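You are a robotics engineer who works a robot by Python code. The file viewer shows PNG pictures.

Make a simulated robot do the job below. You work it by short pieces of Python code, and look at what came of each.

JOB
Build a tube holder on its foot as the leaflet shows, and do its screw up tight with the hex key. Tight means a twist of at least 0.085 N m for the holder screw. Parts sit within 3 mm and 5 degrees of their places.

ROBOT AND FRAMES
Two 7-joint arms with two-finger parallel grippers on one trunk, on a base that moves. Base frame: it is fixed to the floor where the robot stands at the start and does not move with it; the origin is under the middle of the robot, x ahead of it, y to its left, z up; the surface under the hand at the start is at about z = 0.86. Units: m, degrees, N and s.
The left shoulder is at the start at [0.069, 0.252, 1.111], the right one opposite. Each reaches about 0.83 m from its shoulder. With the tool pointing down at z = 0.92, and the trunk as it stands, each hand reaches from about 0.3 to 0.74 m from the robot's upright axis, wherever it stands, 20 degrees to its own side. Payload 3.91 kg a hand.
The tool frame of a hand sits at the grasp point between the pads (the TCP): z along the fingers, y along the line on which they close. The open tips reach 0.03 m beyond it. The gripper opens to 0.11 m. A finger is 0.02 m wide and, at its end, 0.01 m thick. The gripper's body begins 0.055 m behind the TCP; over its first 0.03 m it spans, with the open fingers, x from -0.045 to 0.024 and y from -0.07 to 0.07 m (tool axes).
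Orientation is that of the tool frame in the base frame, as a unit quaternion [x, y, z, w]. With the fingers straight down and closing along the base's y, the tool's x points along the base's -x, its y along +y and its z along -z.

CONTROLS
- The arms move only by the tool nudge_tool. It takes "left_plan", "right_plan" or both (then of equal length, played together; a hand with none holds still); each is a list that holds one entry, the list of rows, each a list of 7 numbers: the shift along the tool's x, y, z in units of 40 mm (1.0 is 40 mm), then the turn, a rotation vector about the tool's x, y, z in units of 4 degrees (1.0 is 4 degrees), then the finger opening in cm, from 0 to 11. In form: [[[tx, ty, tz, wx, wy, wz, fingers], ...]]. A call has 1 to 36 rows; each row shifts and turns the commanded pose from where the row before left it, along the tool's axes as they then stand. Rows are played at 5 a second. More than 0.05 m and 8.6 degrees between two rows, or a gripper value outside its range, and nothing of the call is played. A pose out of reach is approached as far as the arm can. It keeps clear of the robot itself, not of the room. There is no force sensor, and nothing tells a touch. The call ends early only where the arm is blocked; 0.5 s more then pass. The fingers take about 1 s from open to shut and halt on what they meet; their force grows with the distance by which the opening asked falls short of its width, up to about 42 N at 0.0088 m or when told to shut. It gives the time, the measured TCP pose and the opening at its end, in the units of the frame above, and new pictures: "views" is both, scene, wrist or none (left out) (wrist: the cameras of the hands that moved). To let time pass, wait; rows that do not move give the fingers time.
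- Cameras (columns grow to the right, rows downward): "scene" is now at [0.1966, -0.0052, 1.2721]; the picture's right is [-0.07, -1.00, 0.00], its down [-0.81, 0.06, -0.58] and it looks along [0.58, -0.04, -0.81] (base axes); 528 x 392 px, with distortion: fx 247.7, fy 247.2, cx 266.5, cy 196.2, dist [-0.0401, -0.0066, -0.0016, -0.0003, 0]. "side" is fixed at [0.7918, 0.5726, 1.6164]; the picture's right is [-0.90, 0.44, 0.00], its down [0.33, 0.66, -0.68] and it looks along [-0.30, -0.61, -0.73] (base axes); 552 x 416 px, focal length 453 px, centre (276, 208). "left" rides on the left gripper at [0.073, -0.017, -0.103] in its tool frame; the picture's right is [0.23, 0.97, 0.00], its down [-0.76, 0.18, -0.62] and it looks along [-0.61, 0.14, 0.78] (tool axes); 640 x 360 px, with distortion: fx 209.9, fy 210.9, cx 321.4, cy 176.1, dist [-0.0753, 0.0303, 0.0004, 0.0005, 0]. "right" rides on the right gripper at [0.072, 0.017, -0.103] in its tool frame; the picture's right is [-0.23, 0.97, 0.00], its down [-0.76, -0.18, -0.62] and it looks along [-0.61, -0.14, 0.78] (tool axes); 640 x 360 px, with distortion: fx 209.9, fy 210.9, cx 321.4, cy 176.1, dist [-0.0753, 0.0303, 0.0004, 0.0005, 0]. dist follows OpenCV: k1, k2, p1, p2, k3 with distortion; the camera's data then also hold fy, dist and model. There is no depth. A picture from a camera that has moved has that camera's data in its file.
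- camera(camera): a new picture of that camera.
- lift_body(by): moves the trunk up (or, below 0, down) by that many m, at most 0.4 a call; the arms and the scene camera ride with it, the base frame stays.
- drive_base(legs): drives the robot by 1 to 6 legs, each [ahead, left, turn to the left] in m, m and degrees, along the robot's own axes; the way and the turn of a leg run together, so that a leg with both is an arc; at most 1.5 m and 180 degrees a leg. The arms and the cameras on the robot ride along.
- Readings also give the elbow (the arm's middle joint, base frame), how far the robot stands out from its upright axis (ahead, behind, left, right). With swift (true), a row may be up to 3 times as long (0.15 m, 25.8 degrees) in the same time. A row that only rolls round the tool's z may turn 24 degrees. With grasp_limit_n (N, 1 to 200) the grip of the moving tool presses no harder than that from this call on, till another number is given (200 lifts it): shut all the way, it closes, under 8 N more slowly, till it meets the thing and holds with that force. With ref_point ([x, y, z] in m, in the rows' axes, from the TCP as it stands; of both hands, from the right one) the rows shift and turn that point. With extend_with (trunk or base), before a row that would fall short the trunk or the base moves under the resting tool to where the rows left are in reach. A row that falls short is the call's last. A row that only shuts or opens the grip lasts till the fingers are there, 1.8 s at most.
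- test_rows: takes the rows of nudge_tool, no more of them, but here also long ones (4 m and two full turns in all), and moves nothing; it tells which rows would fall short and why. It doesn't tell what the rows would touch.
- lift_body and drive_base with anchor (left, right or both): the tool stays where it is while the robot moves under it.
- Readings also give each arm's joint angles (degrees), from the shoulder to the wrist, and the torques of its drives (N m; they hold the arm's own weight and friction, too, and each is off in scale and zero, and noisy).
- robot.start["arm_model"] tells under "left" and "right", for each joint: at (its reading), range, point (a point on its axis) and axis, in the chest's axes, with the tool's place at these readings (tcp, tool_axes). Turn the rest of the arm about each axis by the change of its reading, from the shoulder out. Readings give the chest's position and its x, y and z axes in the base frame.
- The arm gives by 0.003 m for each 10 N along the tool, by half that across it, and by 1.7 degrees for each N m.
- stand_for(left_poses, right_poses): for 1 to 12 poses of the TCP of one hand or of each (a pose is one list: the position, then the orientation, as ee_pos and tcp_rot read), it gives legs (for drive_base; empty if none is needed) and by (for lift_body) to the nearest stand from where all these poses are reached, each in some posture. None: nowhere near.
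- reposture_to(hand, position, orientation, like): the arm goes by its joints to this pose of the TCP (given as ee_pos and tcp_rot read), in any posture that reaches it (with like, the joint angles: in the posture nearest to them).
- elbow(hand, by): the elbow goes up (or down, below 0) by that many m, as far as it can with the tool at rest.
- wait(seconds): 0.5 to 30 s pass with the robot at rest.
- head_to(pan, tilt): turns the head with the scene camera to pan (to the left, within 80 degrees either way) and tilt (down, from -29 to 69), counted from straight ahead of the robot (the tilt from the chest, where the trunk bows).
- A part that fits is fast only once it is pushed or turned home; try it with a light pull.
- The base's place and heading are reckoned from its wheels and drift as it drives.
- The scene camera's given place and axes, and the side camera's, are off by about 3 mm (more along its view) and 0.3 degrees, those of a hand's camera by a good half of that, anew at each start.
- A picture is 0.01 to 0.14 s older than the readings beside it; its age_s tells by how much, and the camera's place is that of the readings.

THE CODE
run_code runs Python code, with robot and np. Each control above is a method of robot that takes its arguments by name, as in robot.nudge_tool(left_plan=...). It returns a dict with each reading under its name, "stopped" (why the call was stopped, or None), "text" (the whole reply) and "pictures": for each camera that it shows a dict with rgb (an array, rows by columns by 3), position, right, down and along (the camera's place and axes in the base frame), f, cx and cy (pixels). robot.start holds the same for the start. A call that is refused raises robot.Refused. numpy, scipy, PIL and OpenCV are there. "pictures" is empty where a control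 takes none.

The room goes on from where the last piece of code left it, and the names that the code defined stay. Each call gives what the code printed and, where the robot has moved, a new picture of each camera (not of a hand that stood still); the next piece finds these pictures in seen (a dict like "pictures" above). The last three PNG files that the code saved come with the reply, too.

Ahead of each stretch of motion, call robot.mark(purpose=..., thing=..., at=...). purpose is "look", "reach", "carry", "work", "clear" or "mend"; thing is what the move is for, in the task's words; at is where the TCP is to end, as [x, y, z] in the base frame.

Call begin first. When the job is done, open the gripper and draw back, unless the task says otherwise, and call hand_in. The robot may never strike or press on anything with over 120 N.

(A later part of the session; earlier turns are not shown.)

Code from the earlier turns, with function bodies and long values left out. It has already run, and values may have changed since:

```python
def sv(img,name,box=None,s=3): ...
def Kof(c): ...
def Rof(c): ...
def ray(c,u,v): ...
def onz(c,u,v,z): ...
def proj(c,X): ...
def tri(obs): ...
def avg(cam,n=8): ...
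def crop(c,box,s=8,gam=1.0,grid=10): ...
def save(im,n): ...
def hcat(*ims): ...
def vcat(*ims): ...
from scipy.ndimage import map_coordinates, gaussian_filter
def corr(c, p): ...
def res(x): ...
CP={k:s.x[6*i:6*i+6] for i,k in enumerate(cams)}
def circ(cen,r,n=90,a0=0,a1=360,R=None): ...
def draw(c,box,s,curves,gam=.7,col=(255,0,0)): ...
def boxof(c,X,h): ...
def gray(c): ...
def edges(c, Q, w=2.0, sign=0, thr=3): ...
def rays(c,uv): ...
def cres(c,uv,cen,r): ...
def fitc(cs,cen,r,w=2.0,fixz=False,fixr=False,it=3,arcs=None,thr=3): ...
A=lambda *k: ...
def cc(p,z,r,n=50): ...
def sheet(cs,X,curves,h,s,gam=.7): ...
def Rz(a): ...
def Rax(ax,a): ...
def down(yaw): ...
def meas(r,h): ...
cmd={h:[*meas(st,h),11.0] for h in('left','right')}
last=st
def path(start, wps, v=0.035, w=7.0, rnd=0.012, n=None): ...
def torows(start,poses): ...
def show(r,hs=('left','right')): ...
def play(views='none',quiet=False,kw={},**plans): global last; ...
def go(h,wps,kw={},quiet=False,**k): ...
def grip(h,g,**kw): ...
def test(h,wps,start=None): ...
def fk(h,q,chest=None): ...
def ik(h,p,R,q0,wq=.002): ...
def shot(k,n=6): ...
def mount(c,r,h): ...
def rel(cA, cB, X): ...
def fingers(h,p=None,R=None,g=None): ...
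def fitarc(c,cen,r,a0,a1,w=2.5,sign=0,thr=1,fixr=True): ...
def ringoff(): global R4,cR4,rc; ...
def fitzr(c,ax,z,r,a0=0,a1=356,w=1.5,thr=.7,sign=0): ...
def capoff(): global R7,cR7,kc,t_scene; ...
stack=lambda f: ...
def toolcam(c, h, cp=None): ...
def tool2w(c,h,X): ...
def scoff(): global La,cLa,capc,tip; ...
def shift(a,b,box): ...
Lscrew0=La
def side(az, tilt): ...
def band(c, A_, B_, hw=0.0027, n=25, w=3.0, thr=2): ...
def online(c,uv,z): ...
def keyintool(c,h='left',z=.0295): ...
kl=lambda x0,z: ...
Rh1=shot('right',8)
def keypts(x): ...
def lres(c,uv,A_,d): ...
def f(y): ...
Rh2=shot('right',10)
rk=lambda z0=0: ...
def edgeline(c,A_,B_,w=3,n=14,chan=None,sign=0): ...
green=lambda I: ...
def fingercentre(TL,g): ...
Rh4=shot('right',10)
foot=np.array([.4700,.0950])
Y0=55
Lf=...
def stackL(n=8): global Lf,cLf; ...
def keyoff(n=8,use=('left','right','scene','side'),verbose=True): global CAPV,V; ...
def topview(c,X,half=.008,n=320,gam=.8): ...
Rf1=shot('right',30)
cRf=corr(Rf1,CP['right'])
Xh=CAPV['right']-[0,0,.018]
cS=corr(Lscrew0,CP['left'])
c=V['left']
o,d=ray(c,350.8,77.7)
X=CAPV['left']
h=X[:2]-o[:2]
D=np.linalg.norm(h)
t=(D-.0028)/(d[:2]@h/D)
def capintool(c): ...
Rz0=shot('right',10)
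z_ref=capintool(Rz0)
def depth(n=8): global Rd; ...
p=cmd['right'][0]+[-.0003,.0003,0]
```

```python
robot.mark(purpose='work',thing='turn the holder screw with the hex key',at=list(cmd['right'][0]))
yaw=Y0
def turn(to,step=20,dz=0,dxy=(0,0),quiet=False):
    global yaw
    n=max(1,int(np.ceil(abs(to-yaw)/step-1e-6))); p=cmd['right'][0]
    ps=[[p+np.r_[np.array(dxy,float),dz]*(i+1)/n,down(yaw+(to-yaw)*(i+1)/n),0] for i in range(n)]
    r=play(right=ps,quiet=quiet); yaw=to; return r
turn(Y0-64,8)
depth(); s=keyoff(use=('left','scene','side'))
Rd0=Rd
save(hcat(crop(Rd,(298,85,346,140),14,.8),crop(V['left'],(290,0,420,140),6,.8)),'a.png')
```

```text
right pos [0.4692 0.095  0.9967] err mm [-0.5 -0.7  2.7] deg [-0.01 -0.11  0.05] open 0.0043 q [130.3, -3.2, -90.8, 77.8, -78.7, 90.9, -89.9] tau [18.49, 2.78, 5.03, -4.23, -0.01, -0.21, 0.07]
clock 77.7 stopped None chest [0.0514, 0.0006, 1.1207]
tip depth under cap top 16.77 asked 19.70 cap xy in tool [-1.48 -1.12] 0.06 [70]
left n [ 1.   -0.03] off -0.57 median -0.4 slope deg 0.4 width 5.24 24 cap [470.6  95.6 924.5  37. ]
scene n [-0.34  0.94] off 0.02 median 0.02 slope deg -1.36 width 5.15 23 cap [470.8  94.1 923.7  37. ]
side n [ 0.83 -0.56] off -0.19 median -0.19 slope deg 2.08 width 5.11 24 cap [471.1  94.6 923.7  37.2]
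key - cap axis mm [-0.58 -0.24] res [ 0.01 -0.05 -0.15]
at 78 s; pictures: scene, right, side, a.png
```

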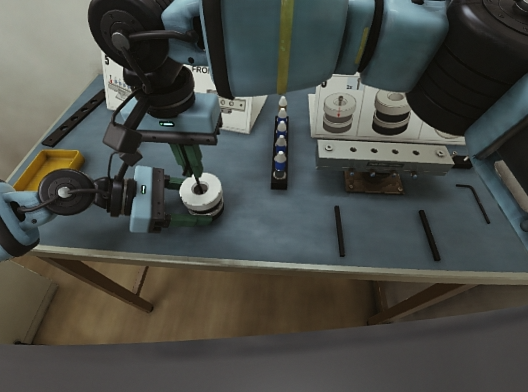

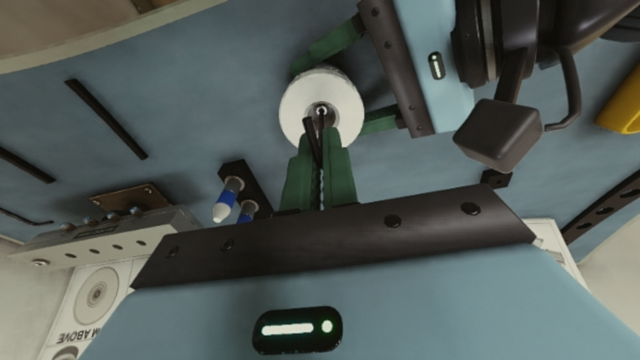

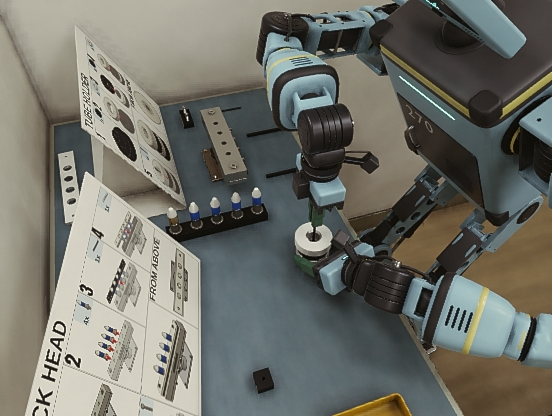

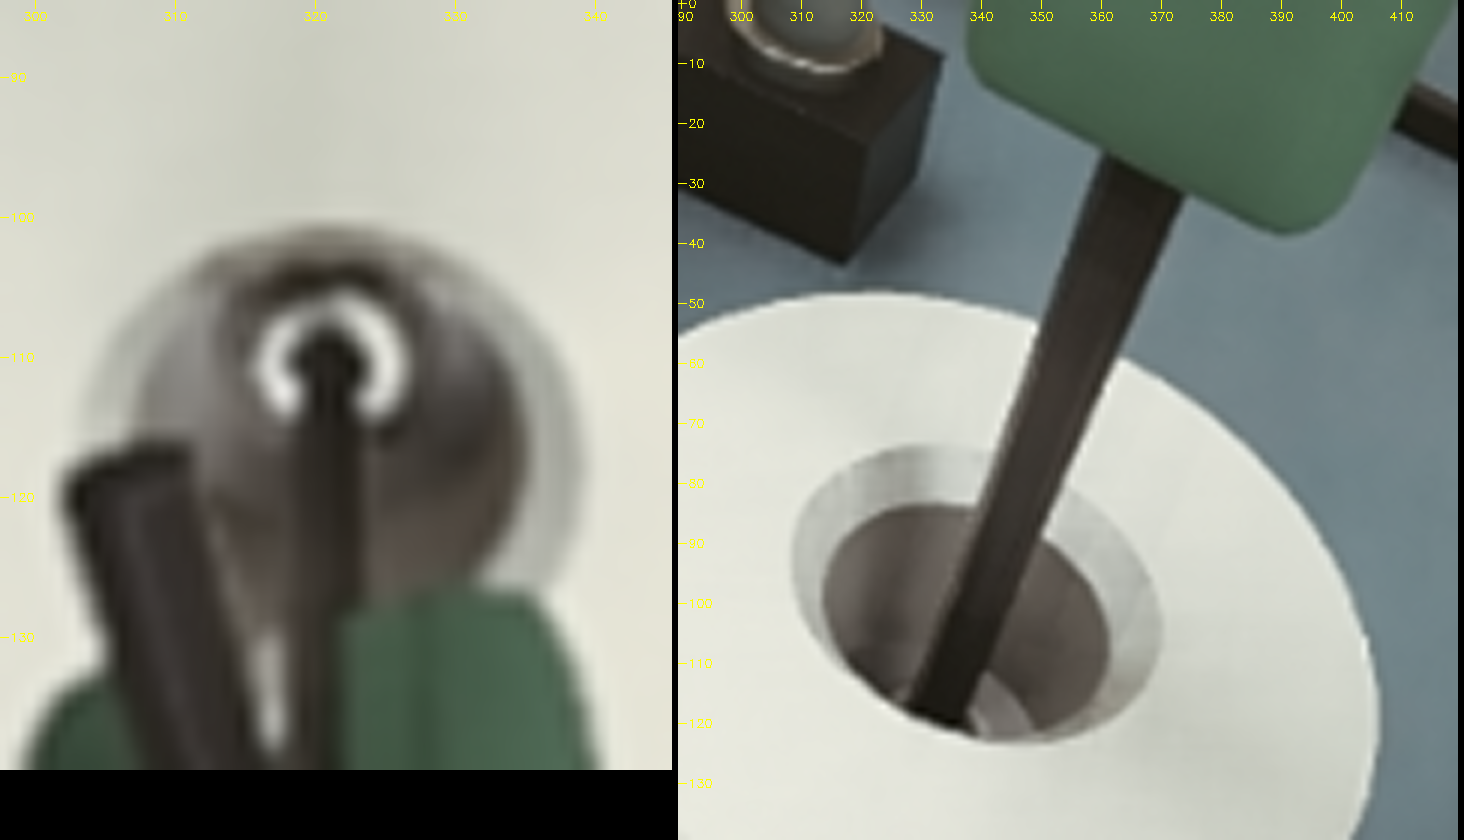

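```python
c=V['left']; X=CAPV['left']
for uv in[(333.7,117.3),(350.8,77.7)]:
    o,d=ray(c,*uv); h=X[:2]-o[:2]; D=np.linalg.norm(h); t=(D-.0028)/(d[:2]@h/D); print('tip vs cap top',((o+d*t)[2]-X[2])*1000)
def headfit(c,dep,a0,a1):
    x,e,m=fitc([c],np.r_[foot+[.001,.0005],.926],.037,fixr=True,w=4); X=x[:3]/1000
    y=fitarc(c,X-[0,0,dep],.005,a0,a1,w=1.5,fixr=False,sign=0); return (y[0][:2]-x[:2]).round(2),y[0][2],y[1],y[2],(c['position']-X).round(4)
for n,c,yw,full in(('Rf1',Rf1,55,1),('Rz0',Rz0,55,0),('Rd0',Rd0,-9,0),('Rh2',Rh2,-170,1),('Rh4',Rh4,-170,1),('Rh1',Rh1,-170,1)):
    c=corr(c,CP['right'])
    for dep in(.014,.018):
        try: print(n,dep,headfit(c,dep,*( (0,356) if full else (yw+180-125,yw+180+125))))
        except Exception as e: print(n,'fail')
for dep in(.014,.018): print('left',dep,headfit(cS,dep,0,356))
```

```text
tip vs cap top -10.935332803870823
tip vs cap top 16.300730486117242
Rf1 0.014 (array([-1.03, -0.43]), np.float64(4.95), 0.09, 70, array([-0.0549, -0.0494,  0.2065]))
Rf1 0.018 (array([-0.05,  0.46]), np.float64(5.04), 0.09, 70, array([-0.0549, -0.0494,  0.2065]))
Rz0 0.014 (array([-1.1 , -0.27]), np.float64(5.07), 0.11, 60, array([-0.0547, -0.0489,  0.1794]))
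Rz0 0.018 (array([0.01, 0.73]), np.float64(5.17), 0.11, 61, array([-0.0547, -0.0489,  0.1794]))
Rd0 0.014 (array([-1.18,  0.61]), np.float64(4.76), 0.04, 70, array([-0.0688,  0.0281,  0.1733]))
Rd0 0.018 (array([0.26, 0.02]), np.float64(4.86), 0.04, 70, array([-0.0688,  0.0281,  0.1733]))
Rh2 0.014 (array([-0.6 ,  0.88]), np.float64(5.5), 0.22, 62, array([0.0729, 0.0153, 0.2451]))
Rh2 0.018 (array([ 0.49, -0.36]), np.float64(3.44), 0.08, 56, array([0.0729, 0.0153, 0.2451]))
Rh4 0.014 (array([-0.62,  0.79]), np.float64(5.53), 0.23, 64, array([0.0728, 0.0152, 0.2451]))
Rh4 0.018 (array([ 0.4 , -0.28]), np.float64(3.52), 0.11, 57, array([0.0728, 0.0152, 0.2451]))
Rh1 0.014 (array([-0.63, -0.31]), np.float64(5.39), 0.2, 49, array([0.0729, 0.0155, 0.2933]))
Rh1 0.018 (array([-0.32, -0.73]), np.float64(4.37), 0.16, 43, array([0.0729, 0.0155, 0.2933]))
left 0.014 (array([-1.94, -0.27]), np.float64(4.45), 0.07, 70, array([-0.0742, -0.0166,  0.1348]))
left 0.018 (array([-0.  ,  0.17]), np.float64(4.57), 0.08, 70, array([-0.0742, -0.0166,  0.1348]))
at 78 s; pictures: none, as the robot has not moved
```

```python
p=cmd['right'][0]+[.0009,.0001,.0005]
r=play(right=[[p,down(yaw-8*(i+1)),0] for i in range(9)]); yaw-=72
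def look(n=8):
    d=depth(n); s=keyoff(use=('left','scene','side'),verbose=False)
    save(hcat(crop(Rd,(298,85,346,140),14,.8),crop(V['left'],(290,0,420,140),6,.8)),'a.png'); return d,s
look()
```

```text
right pos [0.4698 0.0953 0.9964] err mm [-0.8 -0.5  1.9] deg [ 0.01 -0.16  0.08] open 0.0043 q [132.3, -3.4, -94.9, 77.8, -75.6, 87.4, -18.7] tau [17.92, 2.78, 5.52, -4.42, 0.01, 0.01, 0.12]
clock 79.9 stopped None chest [0.0505, 0.0007, 1.1243]
tip depth under cap top 16.97 asked 19.20 cap xy in tool [-1.33 -1.07] 0.1 [74]
key - cap axis mm [-0.21 -0.14] res [ 0.   -0.   -0.01]
at 80 s; pictures: scene, right, side, a.png
```

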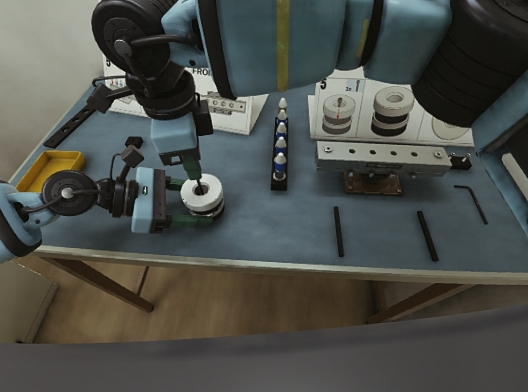

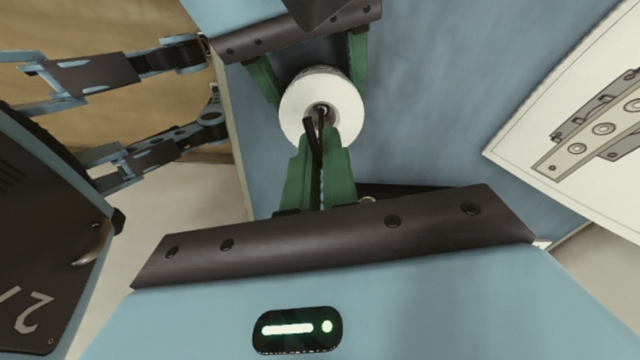

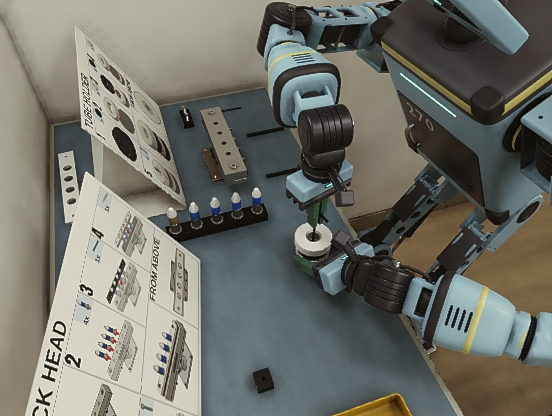

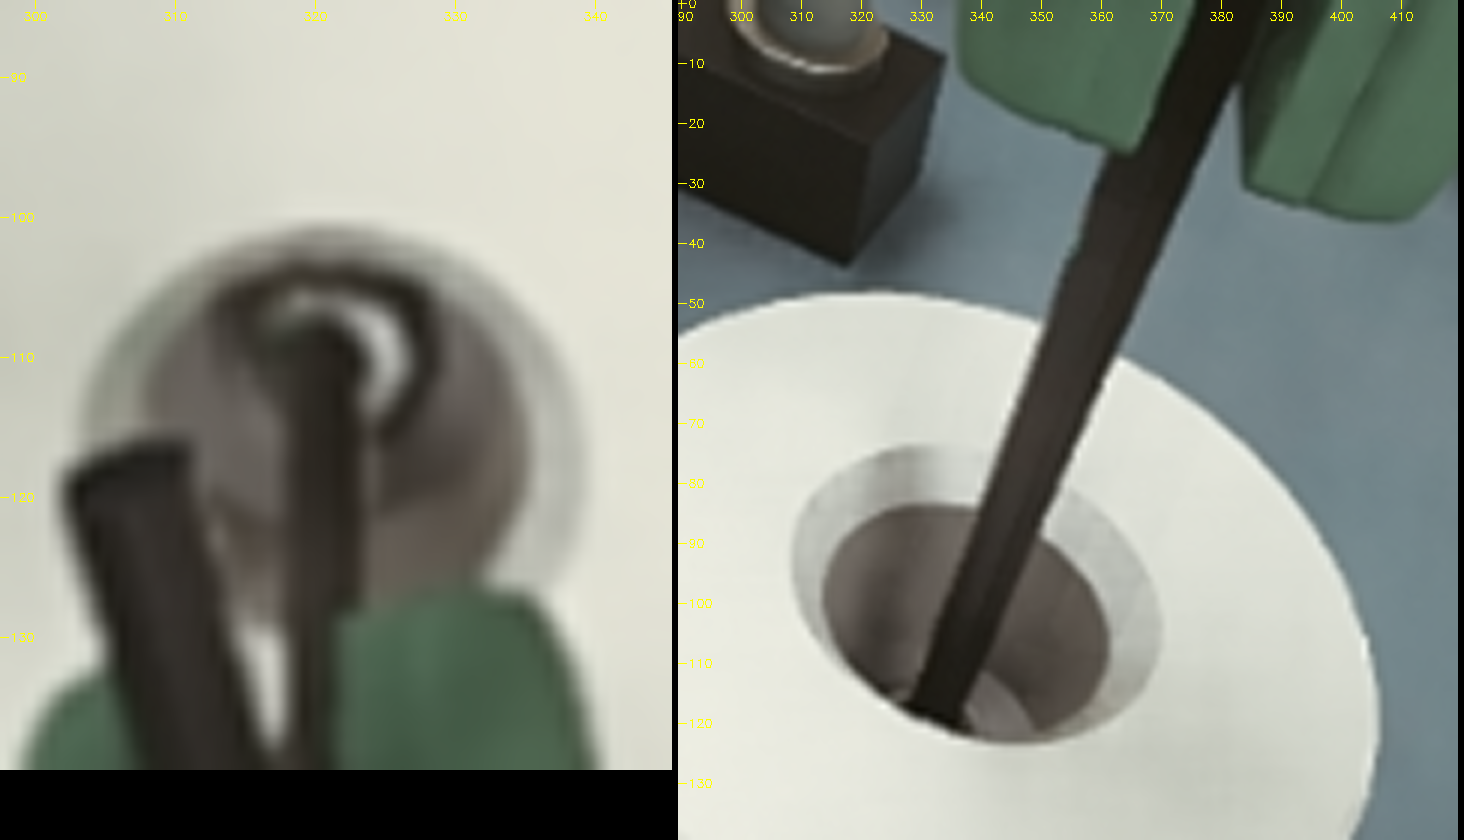

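```python
t=test('right',[(cmd['right'][0],down(yaw-90),0),(cmd['right'][0],down(-257),0)])
if t['text'].strip()=='every row is in reach':
    p=cmd['right'][0]+[.0002,0,-.0005]
    r=play(right=[[p,down(yaw-8),0]]+[[p,down(yaw-8-168*(i+1)/10),0] for i in range(10)]); yaw-=176
    look()
```

```text
every row is in reach
right pos [0.4718 0.095  0.9946] err mm [ 1.  -0.8  0.6] deg [ 0.09 -0.07 -0.09] open 0.0043 q [146.0, -6.3, -111.3, 77.7, -57.2, 74.6, 151.3] tau [17.73, 4.17, 3.94, -5.68, 0.0, -0.18, 0.0]
clock 82.5 stopped None chest [0.0513, -0.0001, 1.1202]
tip depth under cap top 17.71 asked 19.70 cap xy in tool [-0.81 -0.76] 0.1 [69]
key - cap axis mm [-0.22  0.15] res [ 0.   -0.02 -0.08]
at 83 s; pictures: scene, right, side, a.png
```

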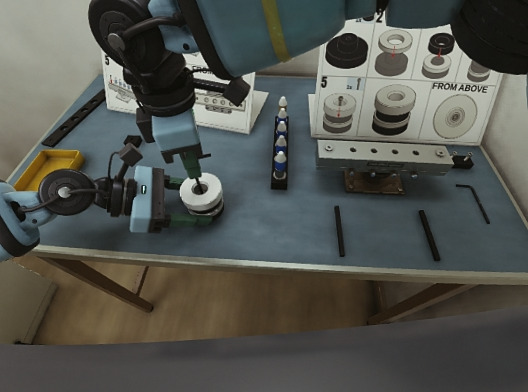

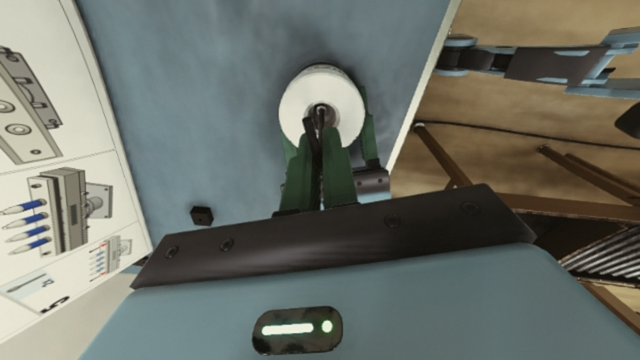

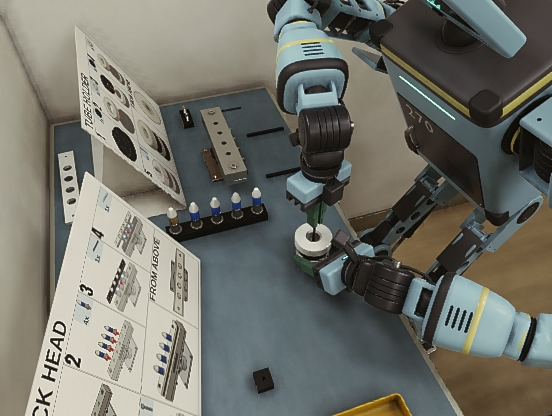

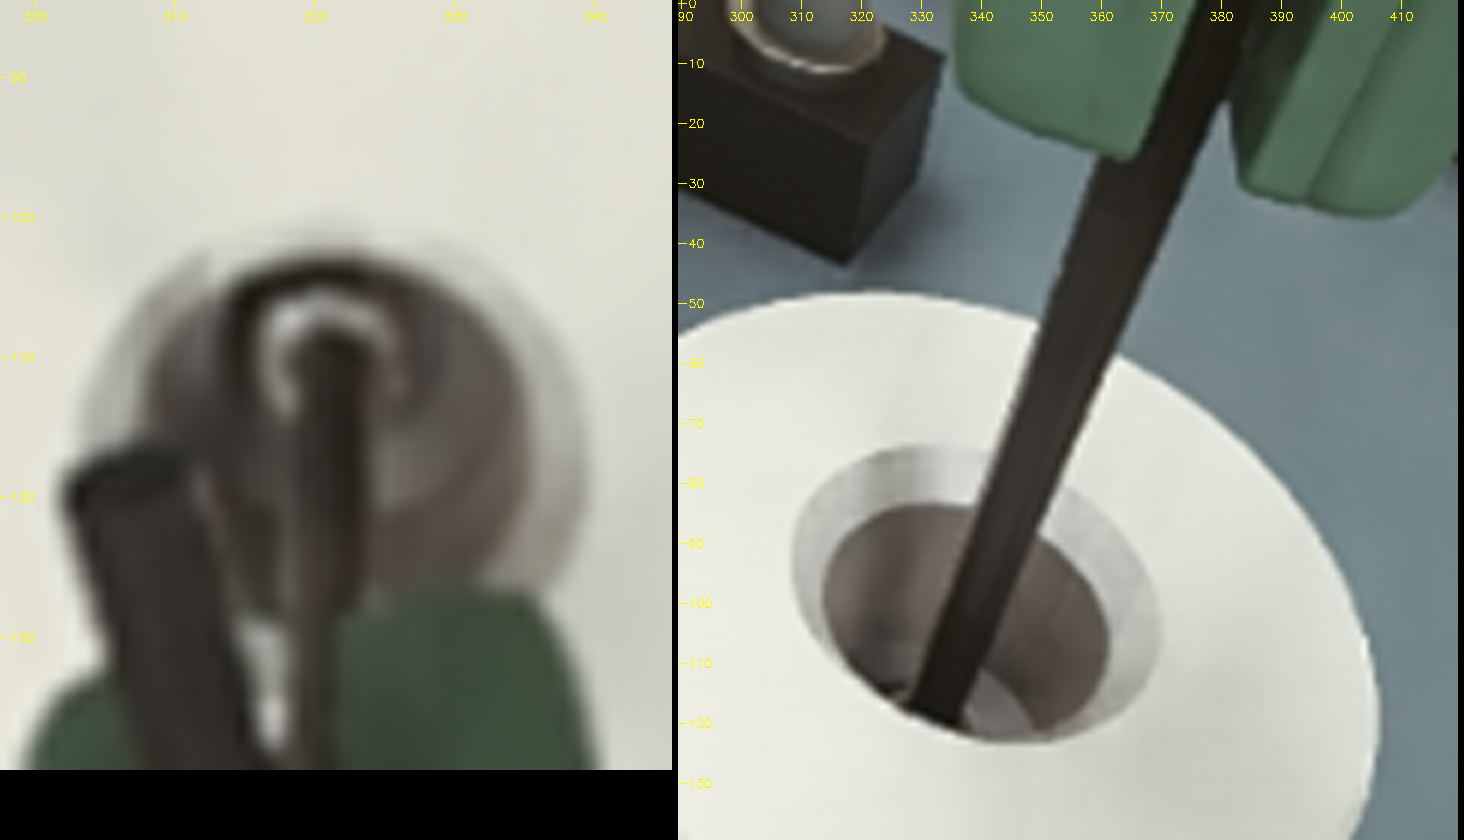

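```python
LfBefore=Lf
p=cmd['right'][0]; top=np.array([.4700,.0954,1.007])
ps=[[p+[0,0,.005],down(yaw),0],[np.r_[p[:2],1.005],down(yaw),0],[top,down(yaw),0]]
n=14; ps+=[[top,down(yaw+(55-yaw)*(i+1)/n),0] for i in range(n)]
r=play(right=ps); yaw=55
depth(20); s=keyoff(use=('left','scene','side'))
L_a=shot('left',20)
Xh=CAPV['left']-[0,0,.018]
x,e,m=fitc([corr(Rd,CP['right'])],np.r_[foot+[.001,.0005],.926],.037,fixr=True,w=4)
save(vcat(hcat(crop(LfBefore,(318,100,352,128),20,.7),crop(L_a,(318,100,352,128),20,.7)),hcat(topview(cRf,np.array([.471839,.09544384,.90828]),n=480,gam=1.2),topview(corr(Rd,CP['right']),x[:3]/1000-[0,0,.018],n=480,gam=1.2))),'a.png')
for dep in(.018,): print(headfit(corr(Rd,CP['right']),dep,55+180-125,55+180+125))
```

```text
right pos [0.4718 0.0954 1.005 ] err mm [ 1.8  0.  -2. ] deg [0.15 0.21 0.03] open 0.0043 q [125.3, -3.4, -85.8, 77.0, -83.6, 95.2, -154.0] tau [19.91, 1.36, 6.76, -3.45, -0.04, -0.04, 0.05]
clock 86.4 stopped None chest [0.0493, -0.0007, 1.1309]
tip depth under cap top 6.56 asked 6.70 cap xy in tool [-0.56 -0.54] 0.07 [70]
left n [ 1.   -0.03] off 0.46 median 0.62 slope deg 0.29 width 5.39 24 cap [470.4  95.8 924.6  37. ]
scene n [-0.33  0.94] off -0.26 median -0.26 slope deg 0.2 width 5.11 23 cap [470.7  94.3 923.7  36.9]
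side n [ 0.83 -0.56] off 0.31 median 0.31 slope deg -0.11 width 4.75 19 cap [471.   94.7 923.7  37.2]
key - cap axis mm [ 0.45 -0.08] res [-0.    0.03  0.11]
(array([0.63, 0.56]), np.float64(5.11), 0.12, 70, array([-0.0537, -0.0493,  0.1837]))
at 86 s; pictures: scene, right, side, a.png
```

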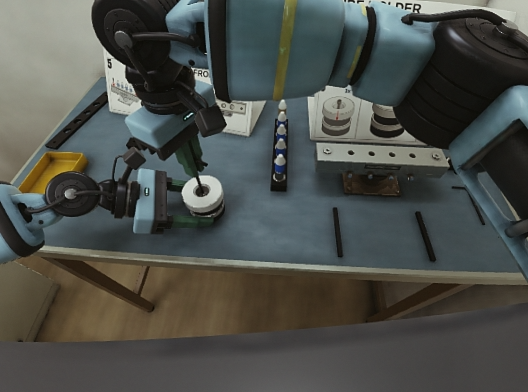

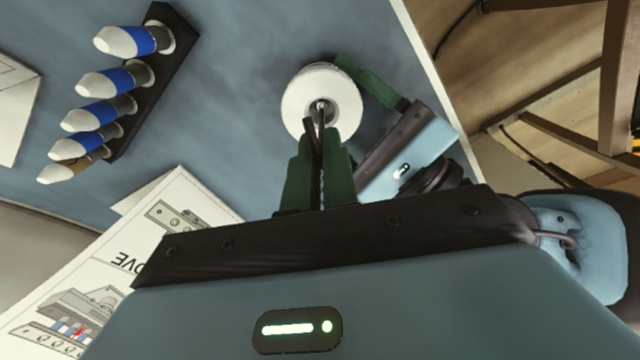

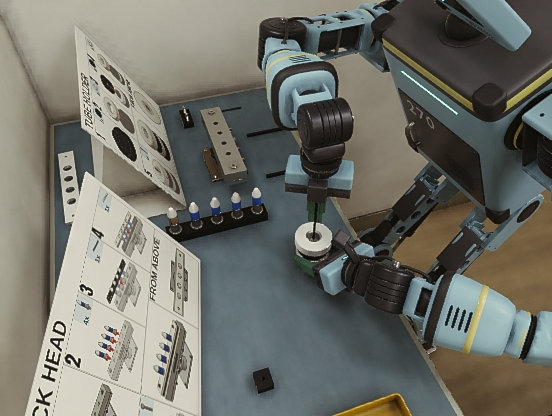

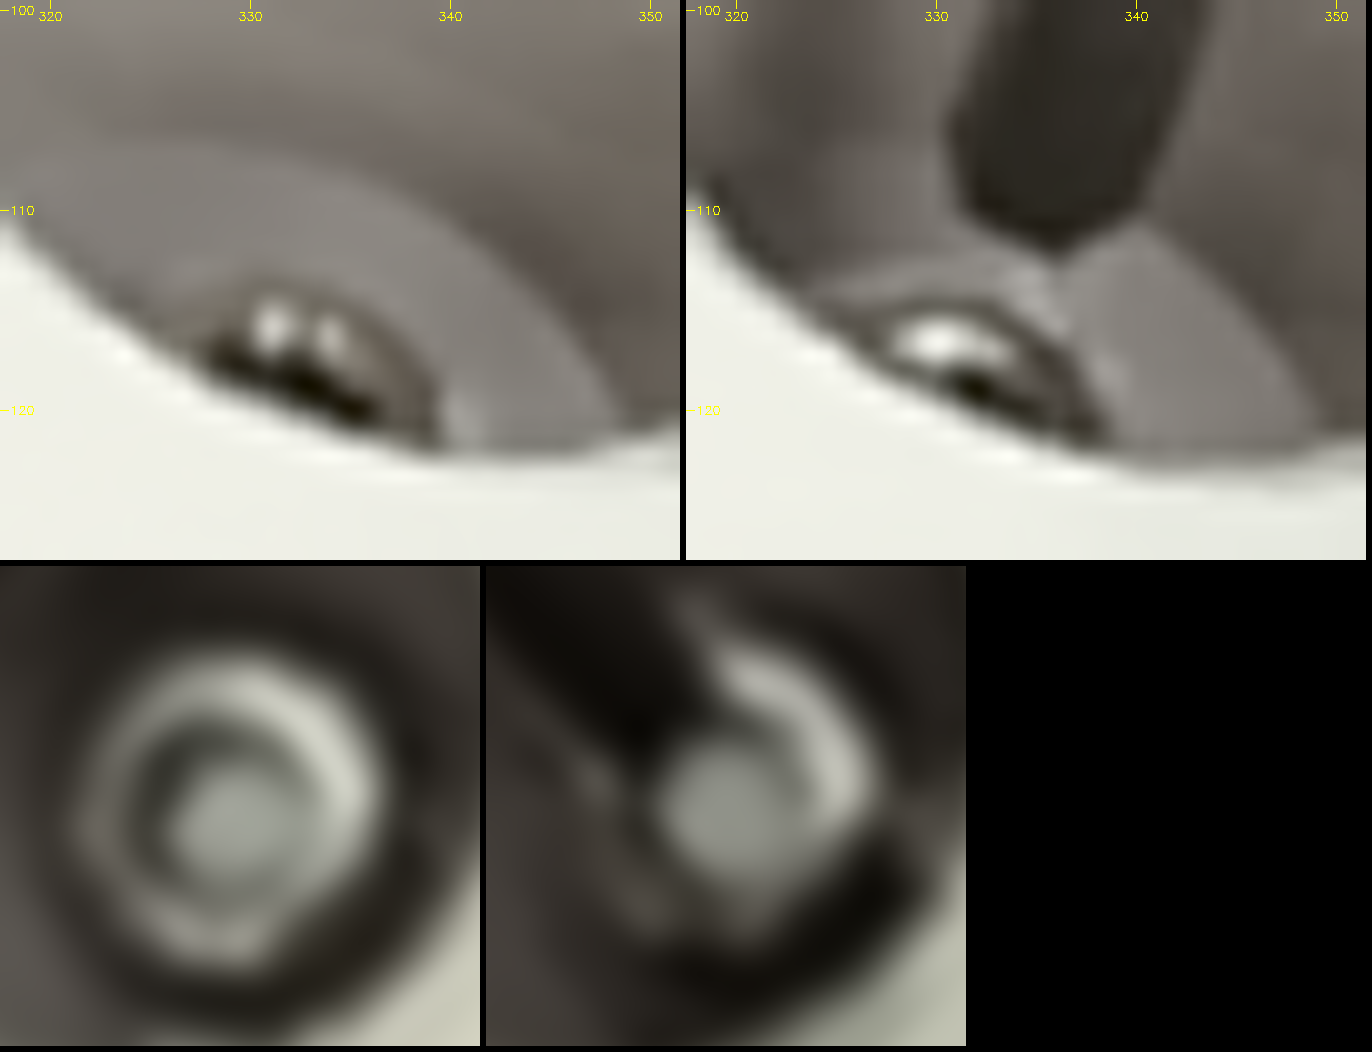

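```python
p=cmd['right'][0]+[.0001,.0004,0]
r=play(right=[[p+[0,0,-d],down(yaw),0] for d in(.003,.007,.0095,.011,.0125,.0135)])
look()
```

```text
right pos [0.4709 0.0963 0.9966] err mm [0.8 0.5 3.1] deg [ 0.21 -0.15 -0.33] open 0.0043 q [124.4, -3.4, -86.5, 77.5, -84.6, 94.3, -153.4] tau [17.41, 2.21, 4.76, -3.22, 0.08, -0.13, 0.02]
clock 87.7 stopped None chest [0.0491, -0.0008, 1.131]
tip depth under cap top 16.66 asked 20.20 cap xy in tool [ 0.32 -0.79] 0.08 [69]
key - cap axis mm [1.02 0.98] res [-0.01  0.11  0.33]
at 88 s; pictures: scene, right, side, a.png
```

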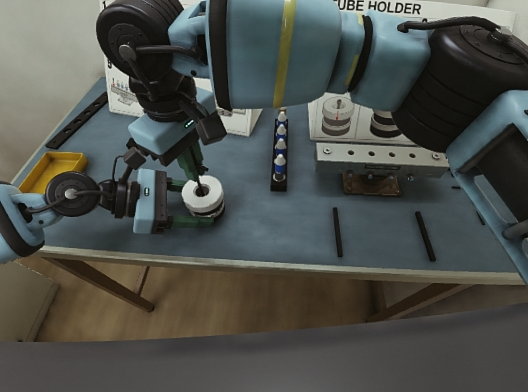

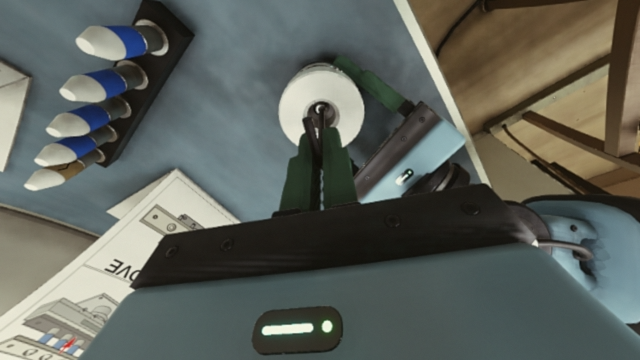

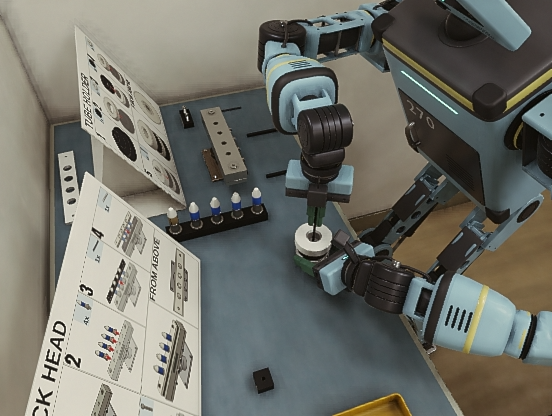

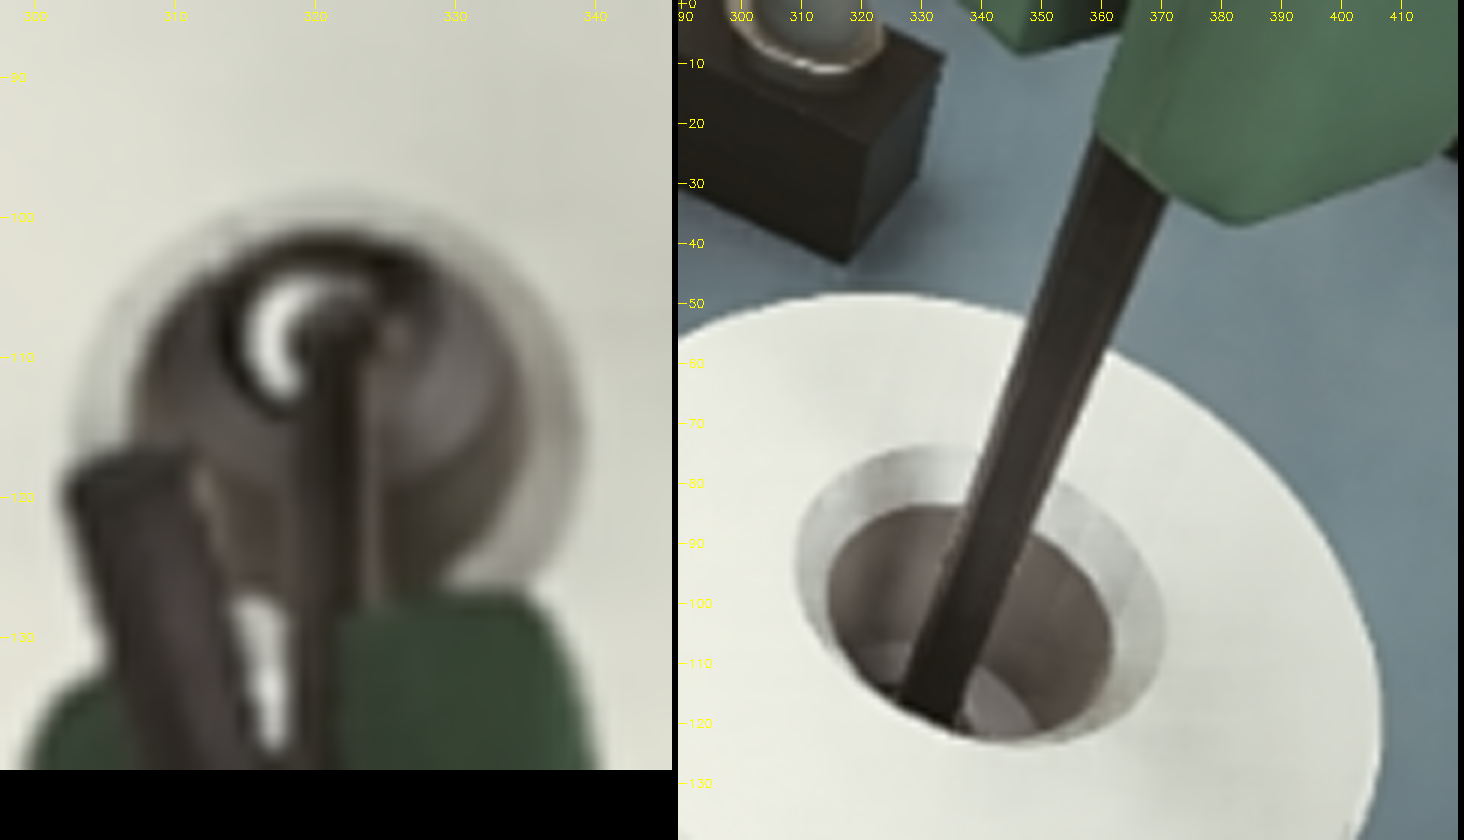

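```python
p0=cmd['right'][0]; d=np.array([-.0011,-.0013,.0012])
r=play(right=[[p0+d*min(1,(i+1)/3),down(yaw-8*(i+1)),0] for i in range(6)]); yaw-=48
look()
```

```text
right pos [0.4692 0.0945 0.9959] err mm [0.2 0.  1.2] deg [ 0.14 -0.34 -0.  ] open 0.0043 q [125.1, -2.9, -87.5, 78.5, -83.8, 93.3, -105.1] tau [19.08, 2.39, 5.7, -3.23, 0.09, -0.15, 0.12]
clock 89.3 stopped None chest [0.0492, -0.0008, 1.1309]
tip depth under cap top 17.71 asked 19.00 cap xy in tool [-1.76 -0.66] 0.08 [69]
key - cap axis mm [-0.27 -0.21] res [ 0.   -0.01 -0.05]
at 89 s; pictures: scene, right, side, a.png
```

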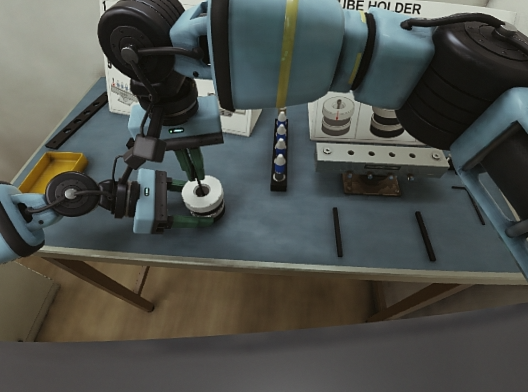

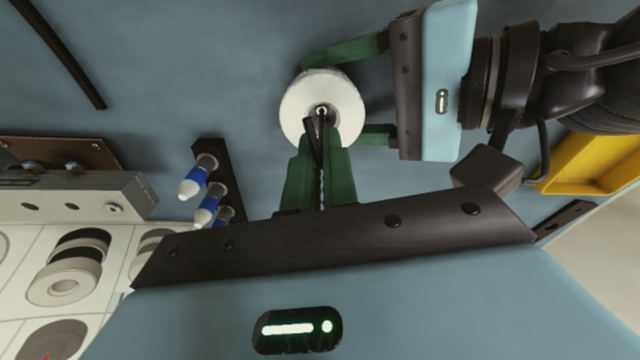

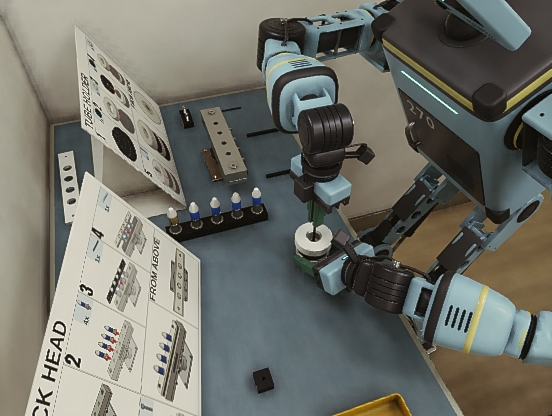

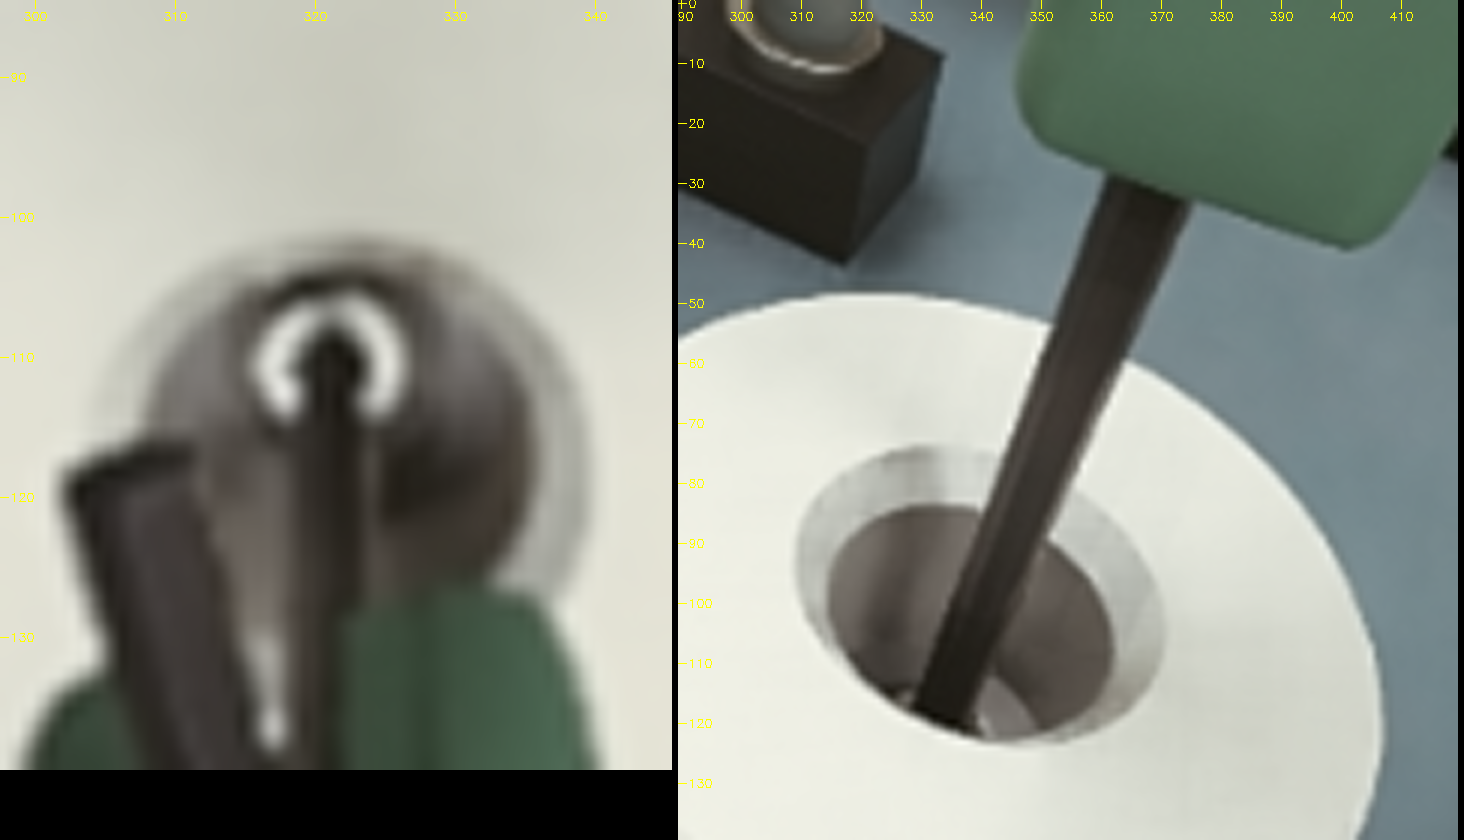

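```python
def shortarm(c):
    T=toolcam(c,'right'); E=edges(T,np.linspace([.0235,-.0038,-.002],[.030,-.0038,-.002],10),5,0,4)
    Q=online(T,E,-.002); return float(np.median(Q[:,1])*1000), float(np.median(Q[:,0])*1000)
print([np.round(shortarm(c),2) for c in(Rh4,Rz0,Rd0,Rd)])
SA0=shortarm(Rz0)[0]
def twist(c): return -np.degrees(np.arctan((shortarm(c)[0]-SA0)/26.))
p=cmd['right'][0]+[.0002,.0002,-.002]
r=play(right=[[p,down(yaw-11*(i+1)),0] for i in range(8)]); yaw-=88
look(); print('twist',twist(Rd))
```

```text
[array([-4.01, 26.73]), array([-3.82, 26.75]), array([-3.81, 26.75]), array([-3.8 , 26.75])]
Traceback (most recent call last):
  File "code65", line 9, in <module>
    r=play(right=[[p,down(yaw-11*(i+1)),0] for i in range(8)]); yaw-=88
  File "code7", line 52, in play
    r=robot.nudge_tool(views=views,**a,**kw); last=r; LOG.append(r)
Refused: row 1 steps farther than a row can; nothing moved
at 89 s; pictures: scene, side
```

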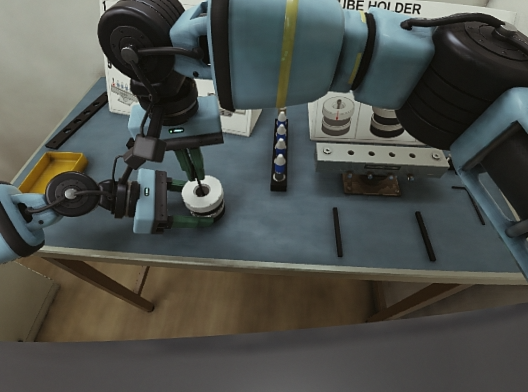

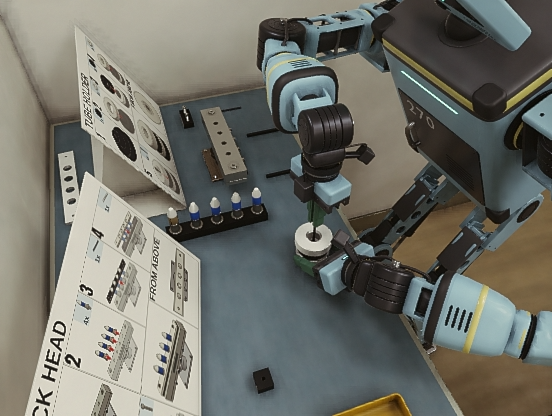

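```python
def stroke(ang,d=(0,0,0),step=16,quiet=False):
    global yaw
    p=cmd['right'][0]+np.array(d,float); a0=min(8,ang); n=int(np.ceil((ang-a0)/step-1e-9))
    ps=[[p,down(yaw-a0),0]]+[[p,down(yaw-a0-(ang-a0)*(i+1)/n),0] for i in range(n)]
    r=play(right=ps,quiet=quiet); yaw-=ang; return r
stroke(88,(.0002,.0002,-.002),12)
look(); print('twist',twist(Rd))
```

```text
right pos [0.4692 0.0949 0.9938] err mm [0.  0.2 1.1] deg [ 0.42 -0.21  0.01] open 0.0043 q [125.7, -2.9, -90.3, 78.3, -82.0, 90.7, -17.8] tau [21.37, 2.05, 7.42, -3.94, 0.08, 0.12, -0.04]
clock 91.8 stopped None chest [0.0486, 0.0006, 1.1356]
tip depth under cap top 19.73 asked 21.00 cap xy in tool [-0.72 -0.13] 0.09 [69]
key - cap axis mm [-0.76 -0.65] res [ 0.   -0.   -0.01]
twist 0.0077978762606630446
at 92 s; pictures: scene, right, side, a.png
```

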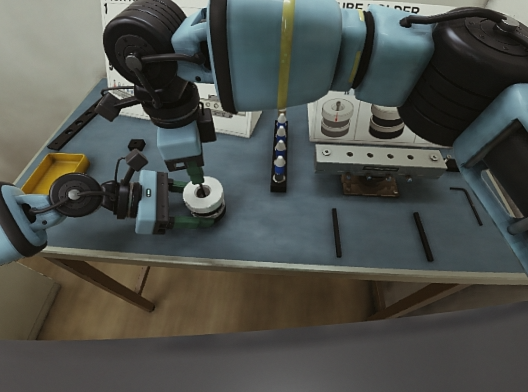

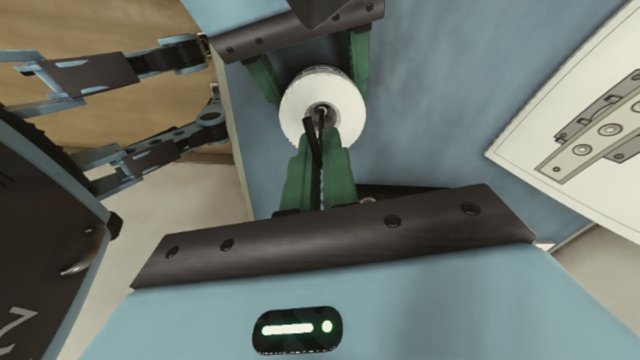

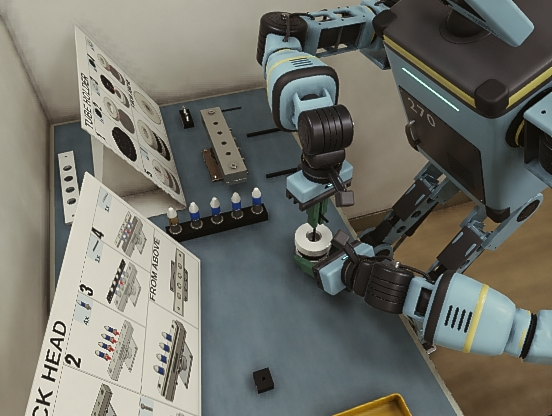

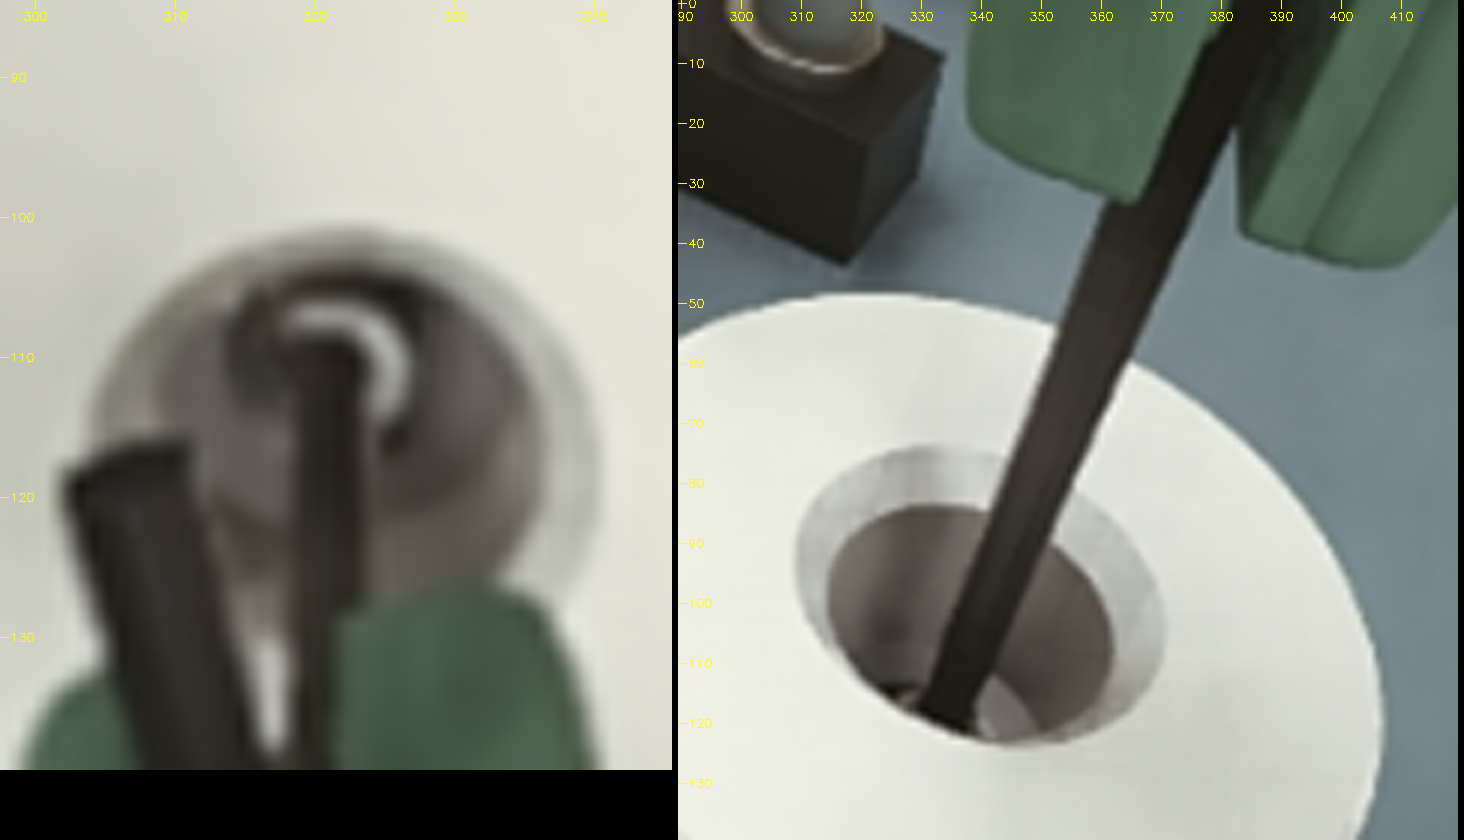

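```python
def status(n=4):
    d=depth(n); tw=twist(Rd); print('   yaw',yaw,'twist %.1f'%tw,'open',last['right_gripper_width'],'tau',last['right_joint torques'],'q7',last['right_joint angles'][6],'stopped',last['stopped']); return d,tw
def stroke(ang,d=(0,0,0),step=17,quiet=True,kw={}):
    global yaw
    p=cmd['right'][0]+np.array(d,float); a0=min(8,ang); n=int(np.ceil((ang-a0)/step-1e-9))
    ps=[[p,down(yaw-a0),0]]+[[p,down(yaw-a0-(ang-a0)*(i+1)/n),0] for i in range(n)]
    r=play(right=ps,quiet=quiet,kw=kw); yaw-=ang; return r
stroke(58,(.0005,.0005,-.002),kw=dict(grasp_limit_n=16)); d,tw=status()
for i in range(2):
    if abs(tw)>2 or last['stopped']: break
    stroke(58); d,tw=status()
look()
```

```text
tip depth under cap top 20.66 asked 23.00 cap xy in tool [-0.58 -1.18] 0.11 [67]
   yaw -139 twist 0.2 open 0.0046 tau [19.7, 2.22, 5.74, -4.38, 0.04, 0.11, 0.06] q7 40.2 stopped None
tip depth under cap top 20.60 asked 23.00 cap xy in tool [-0.94 -1.51] 0.09 [66]
   yaw -197 twist 0.1 open 0.0046 tau [19.45, 3.14, 6.06, -4.14, -0.05, -0.18, 0.03] q7 97.5 stopped None
tip depth under cap top 21.18 asked 23.00 cap xy in tool [-0.59 -1.3 ] 0.08 [67]
   yaw -255 twist 0.0 open 0.0046 tau [18.31, 3.14, 6.1, -4.59, -0.17, -0.12, 0.07] q7 154.5 stopped None
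tip depth under cap top 21.16 asked 23.00 cap xy in tool [-0.58 -1.3 ] 0.08 [66]
key - cap axis mm [-0.75  0.22] res [ 0.02 -0.15 -0.47]
at 96 s; pictures: scene, right, side, a.png
```

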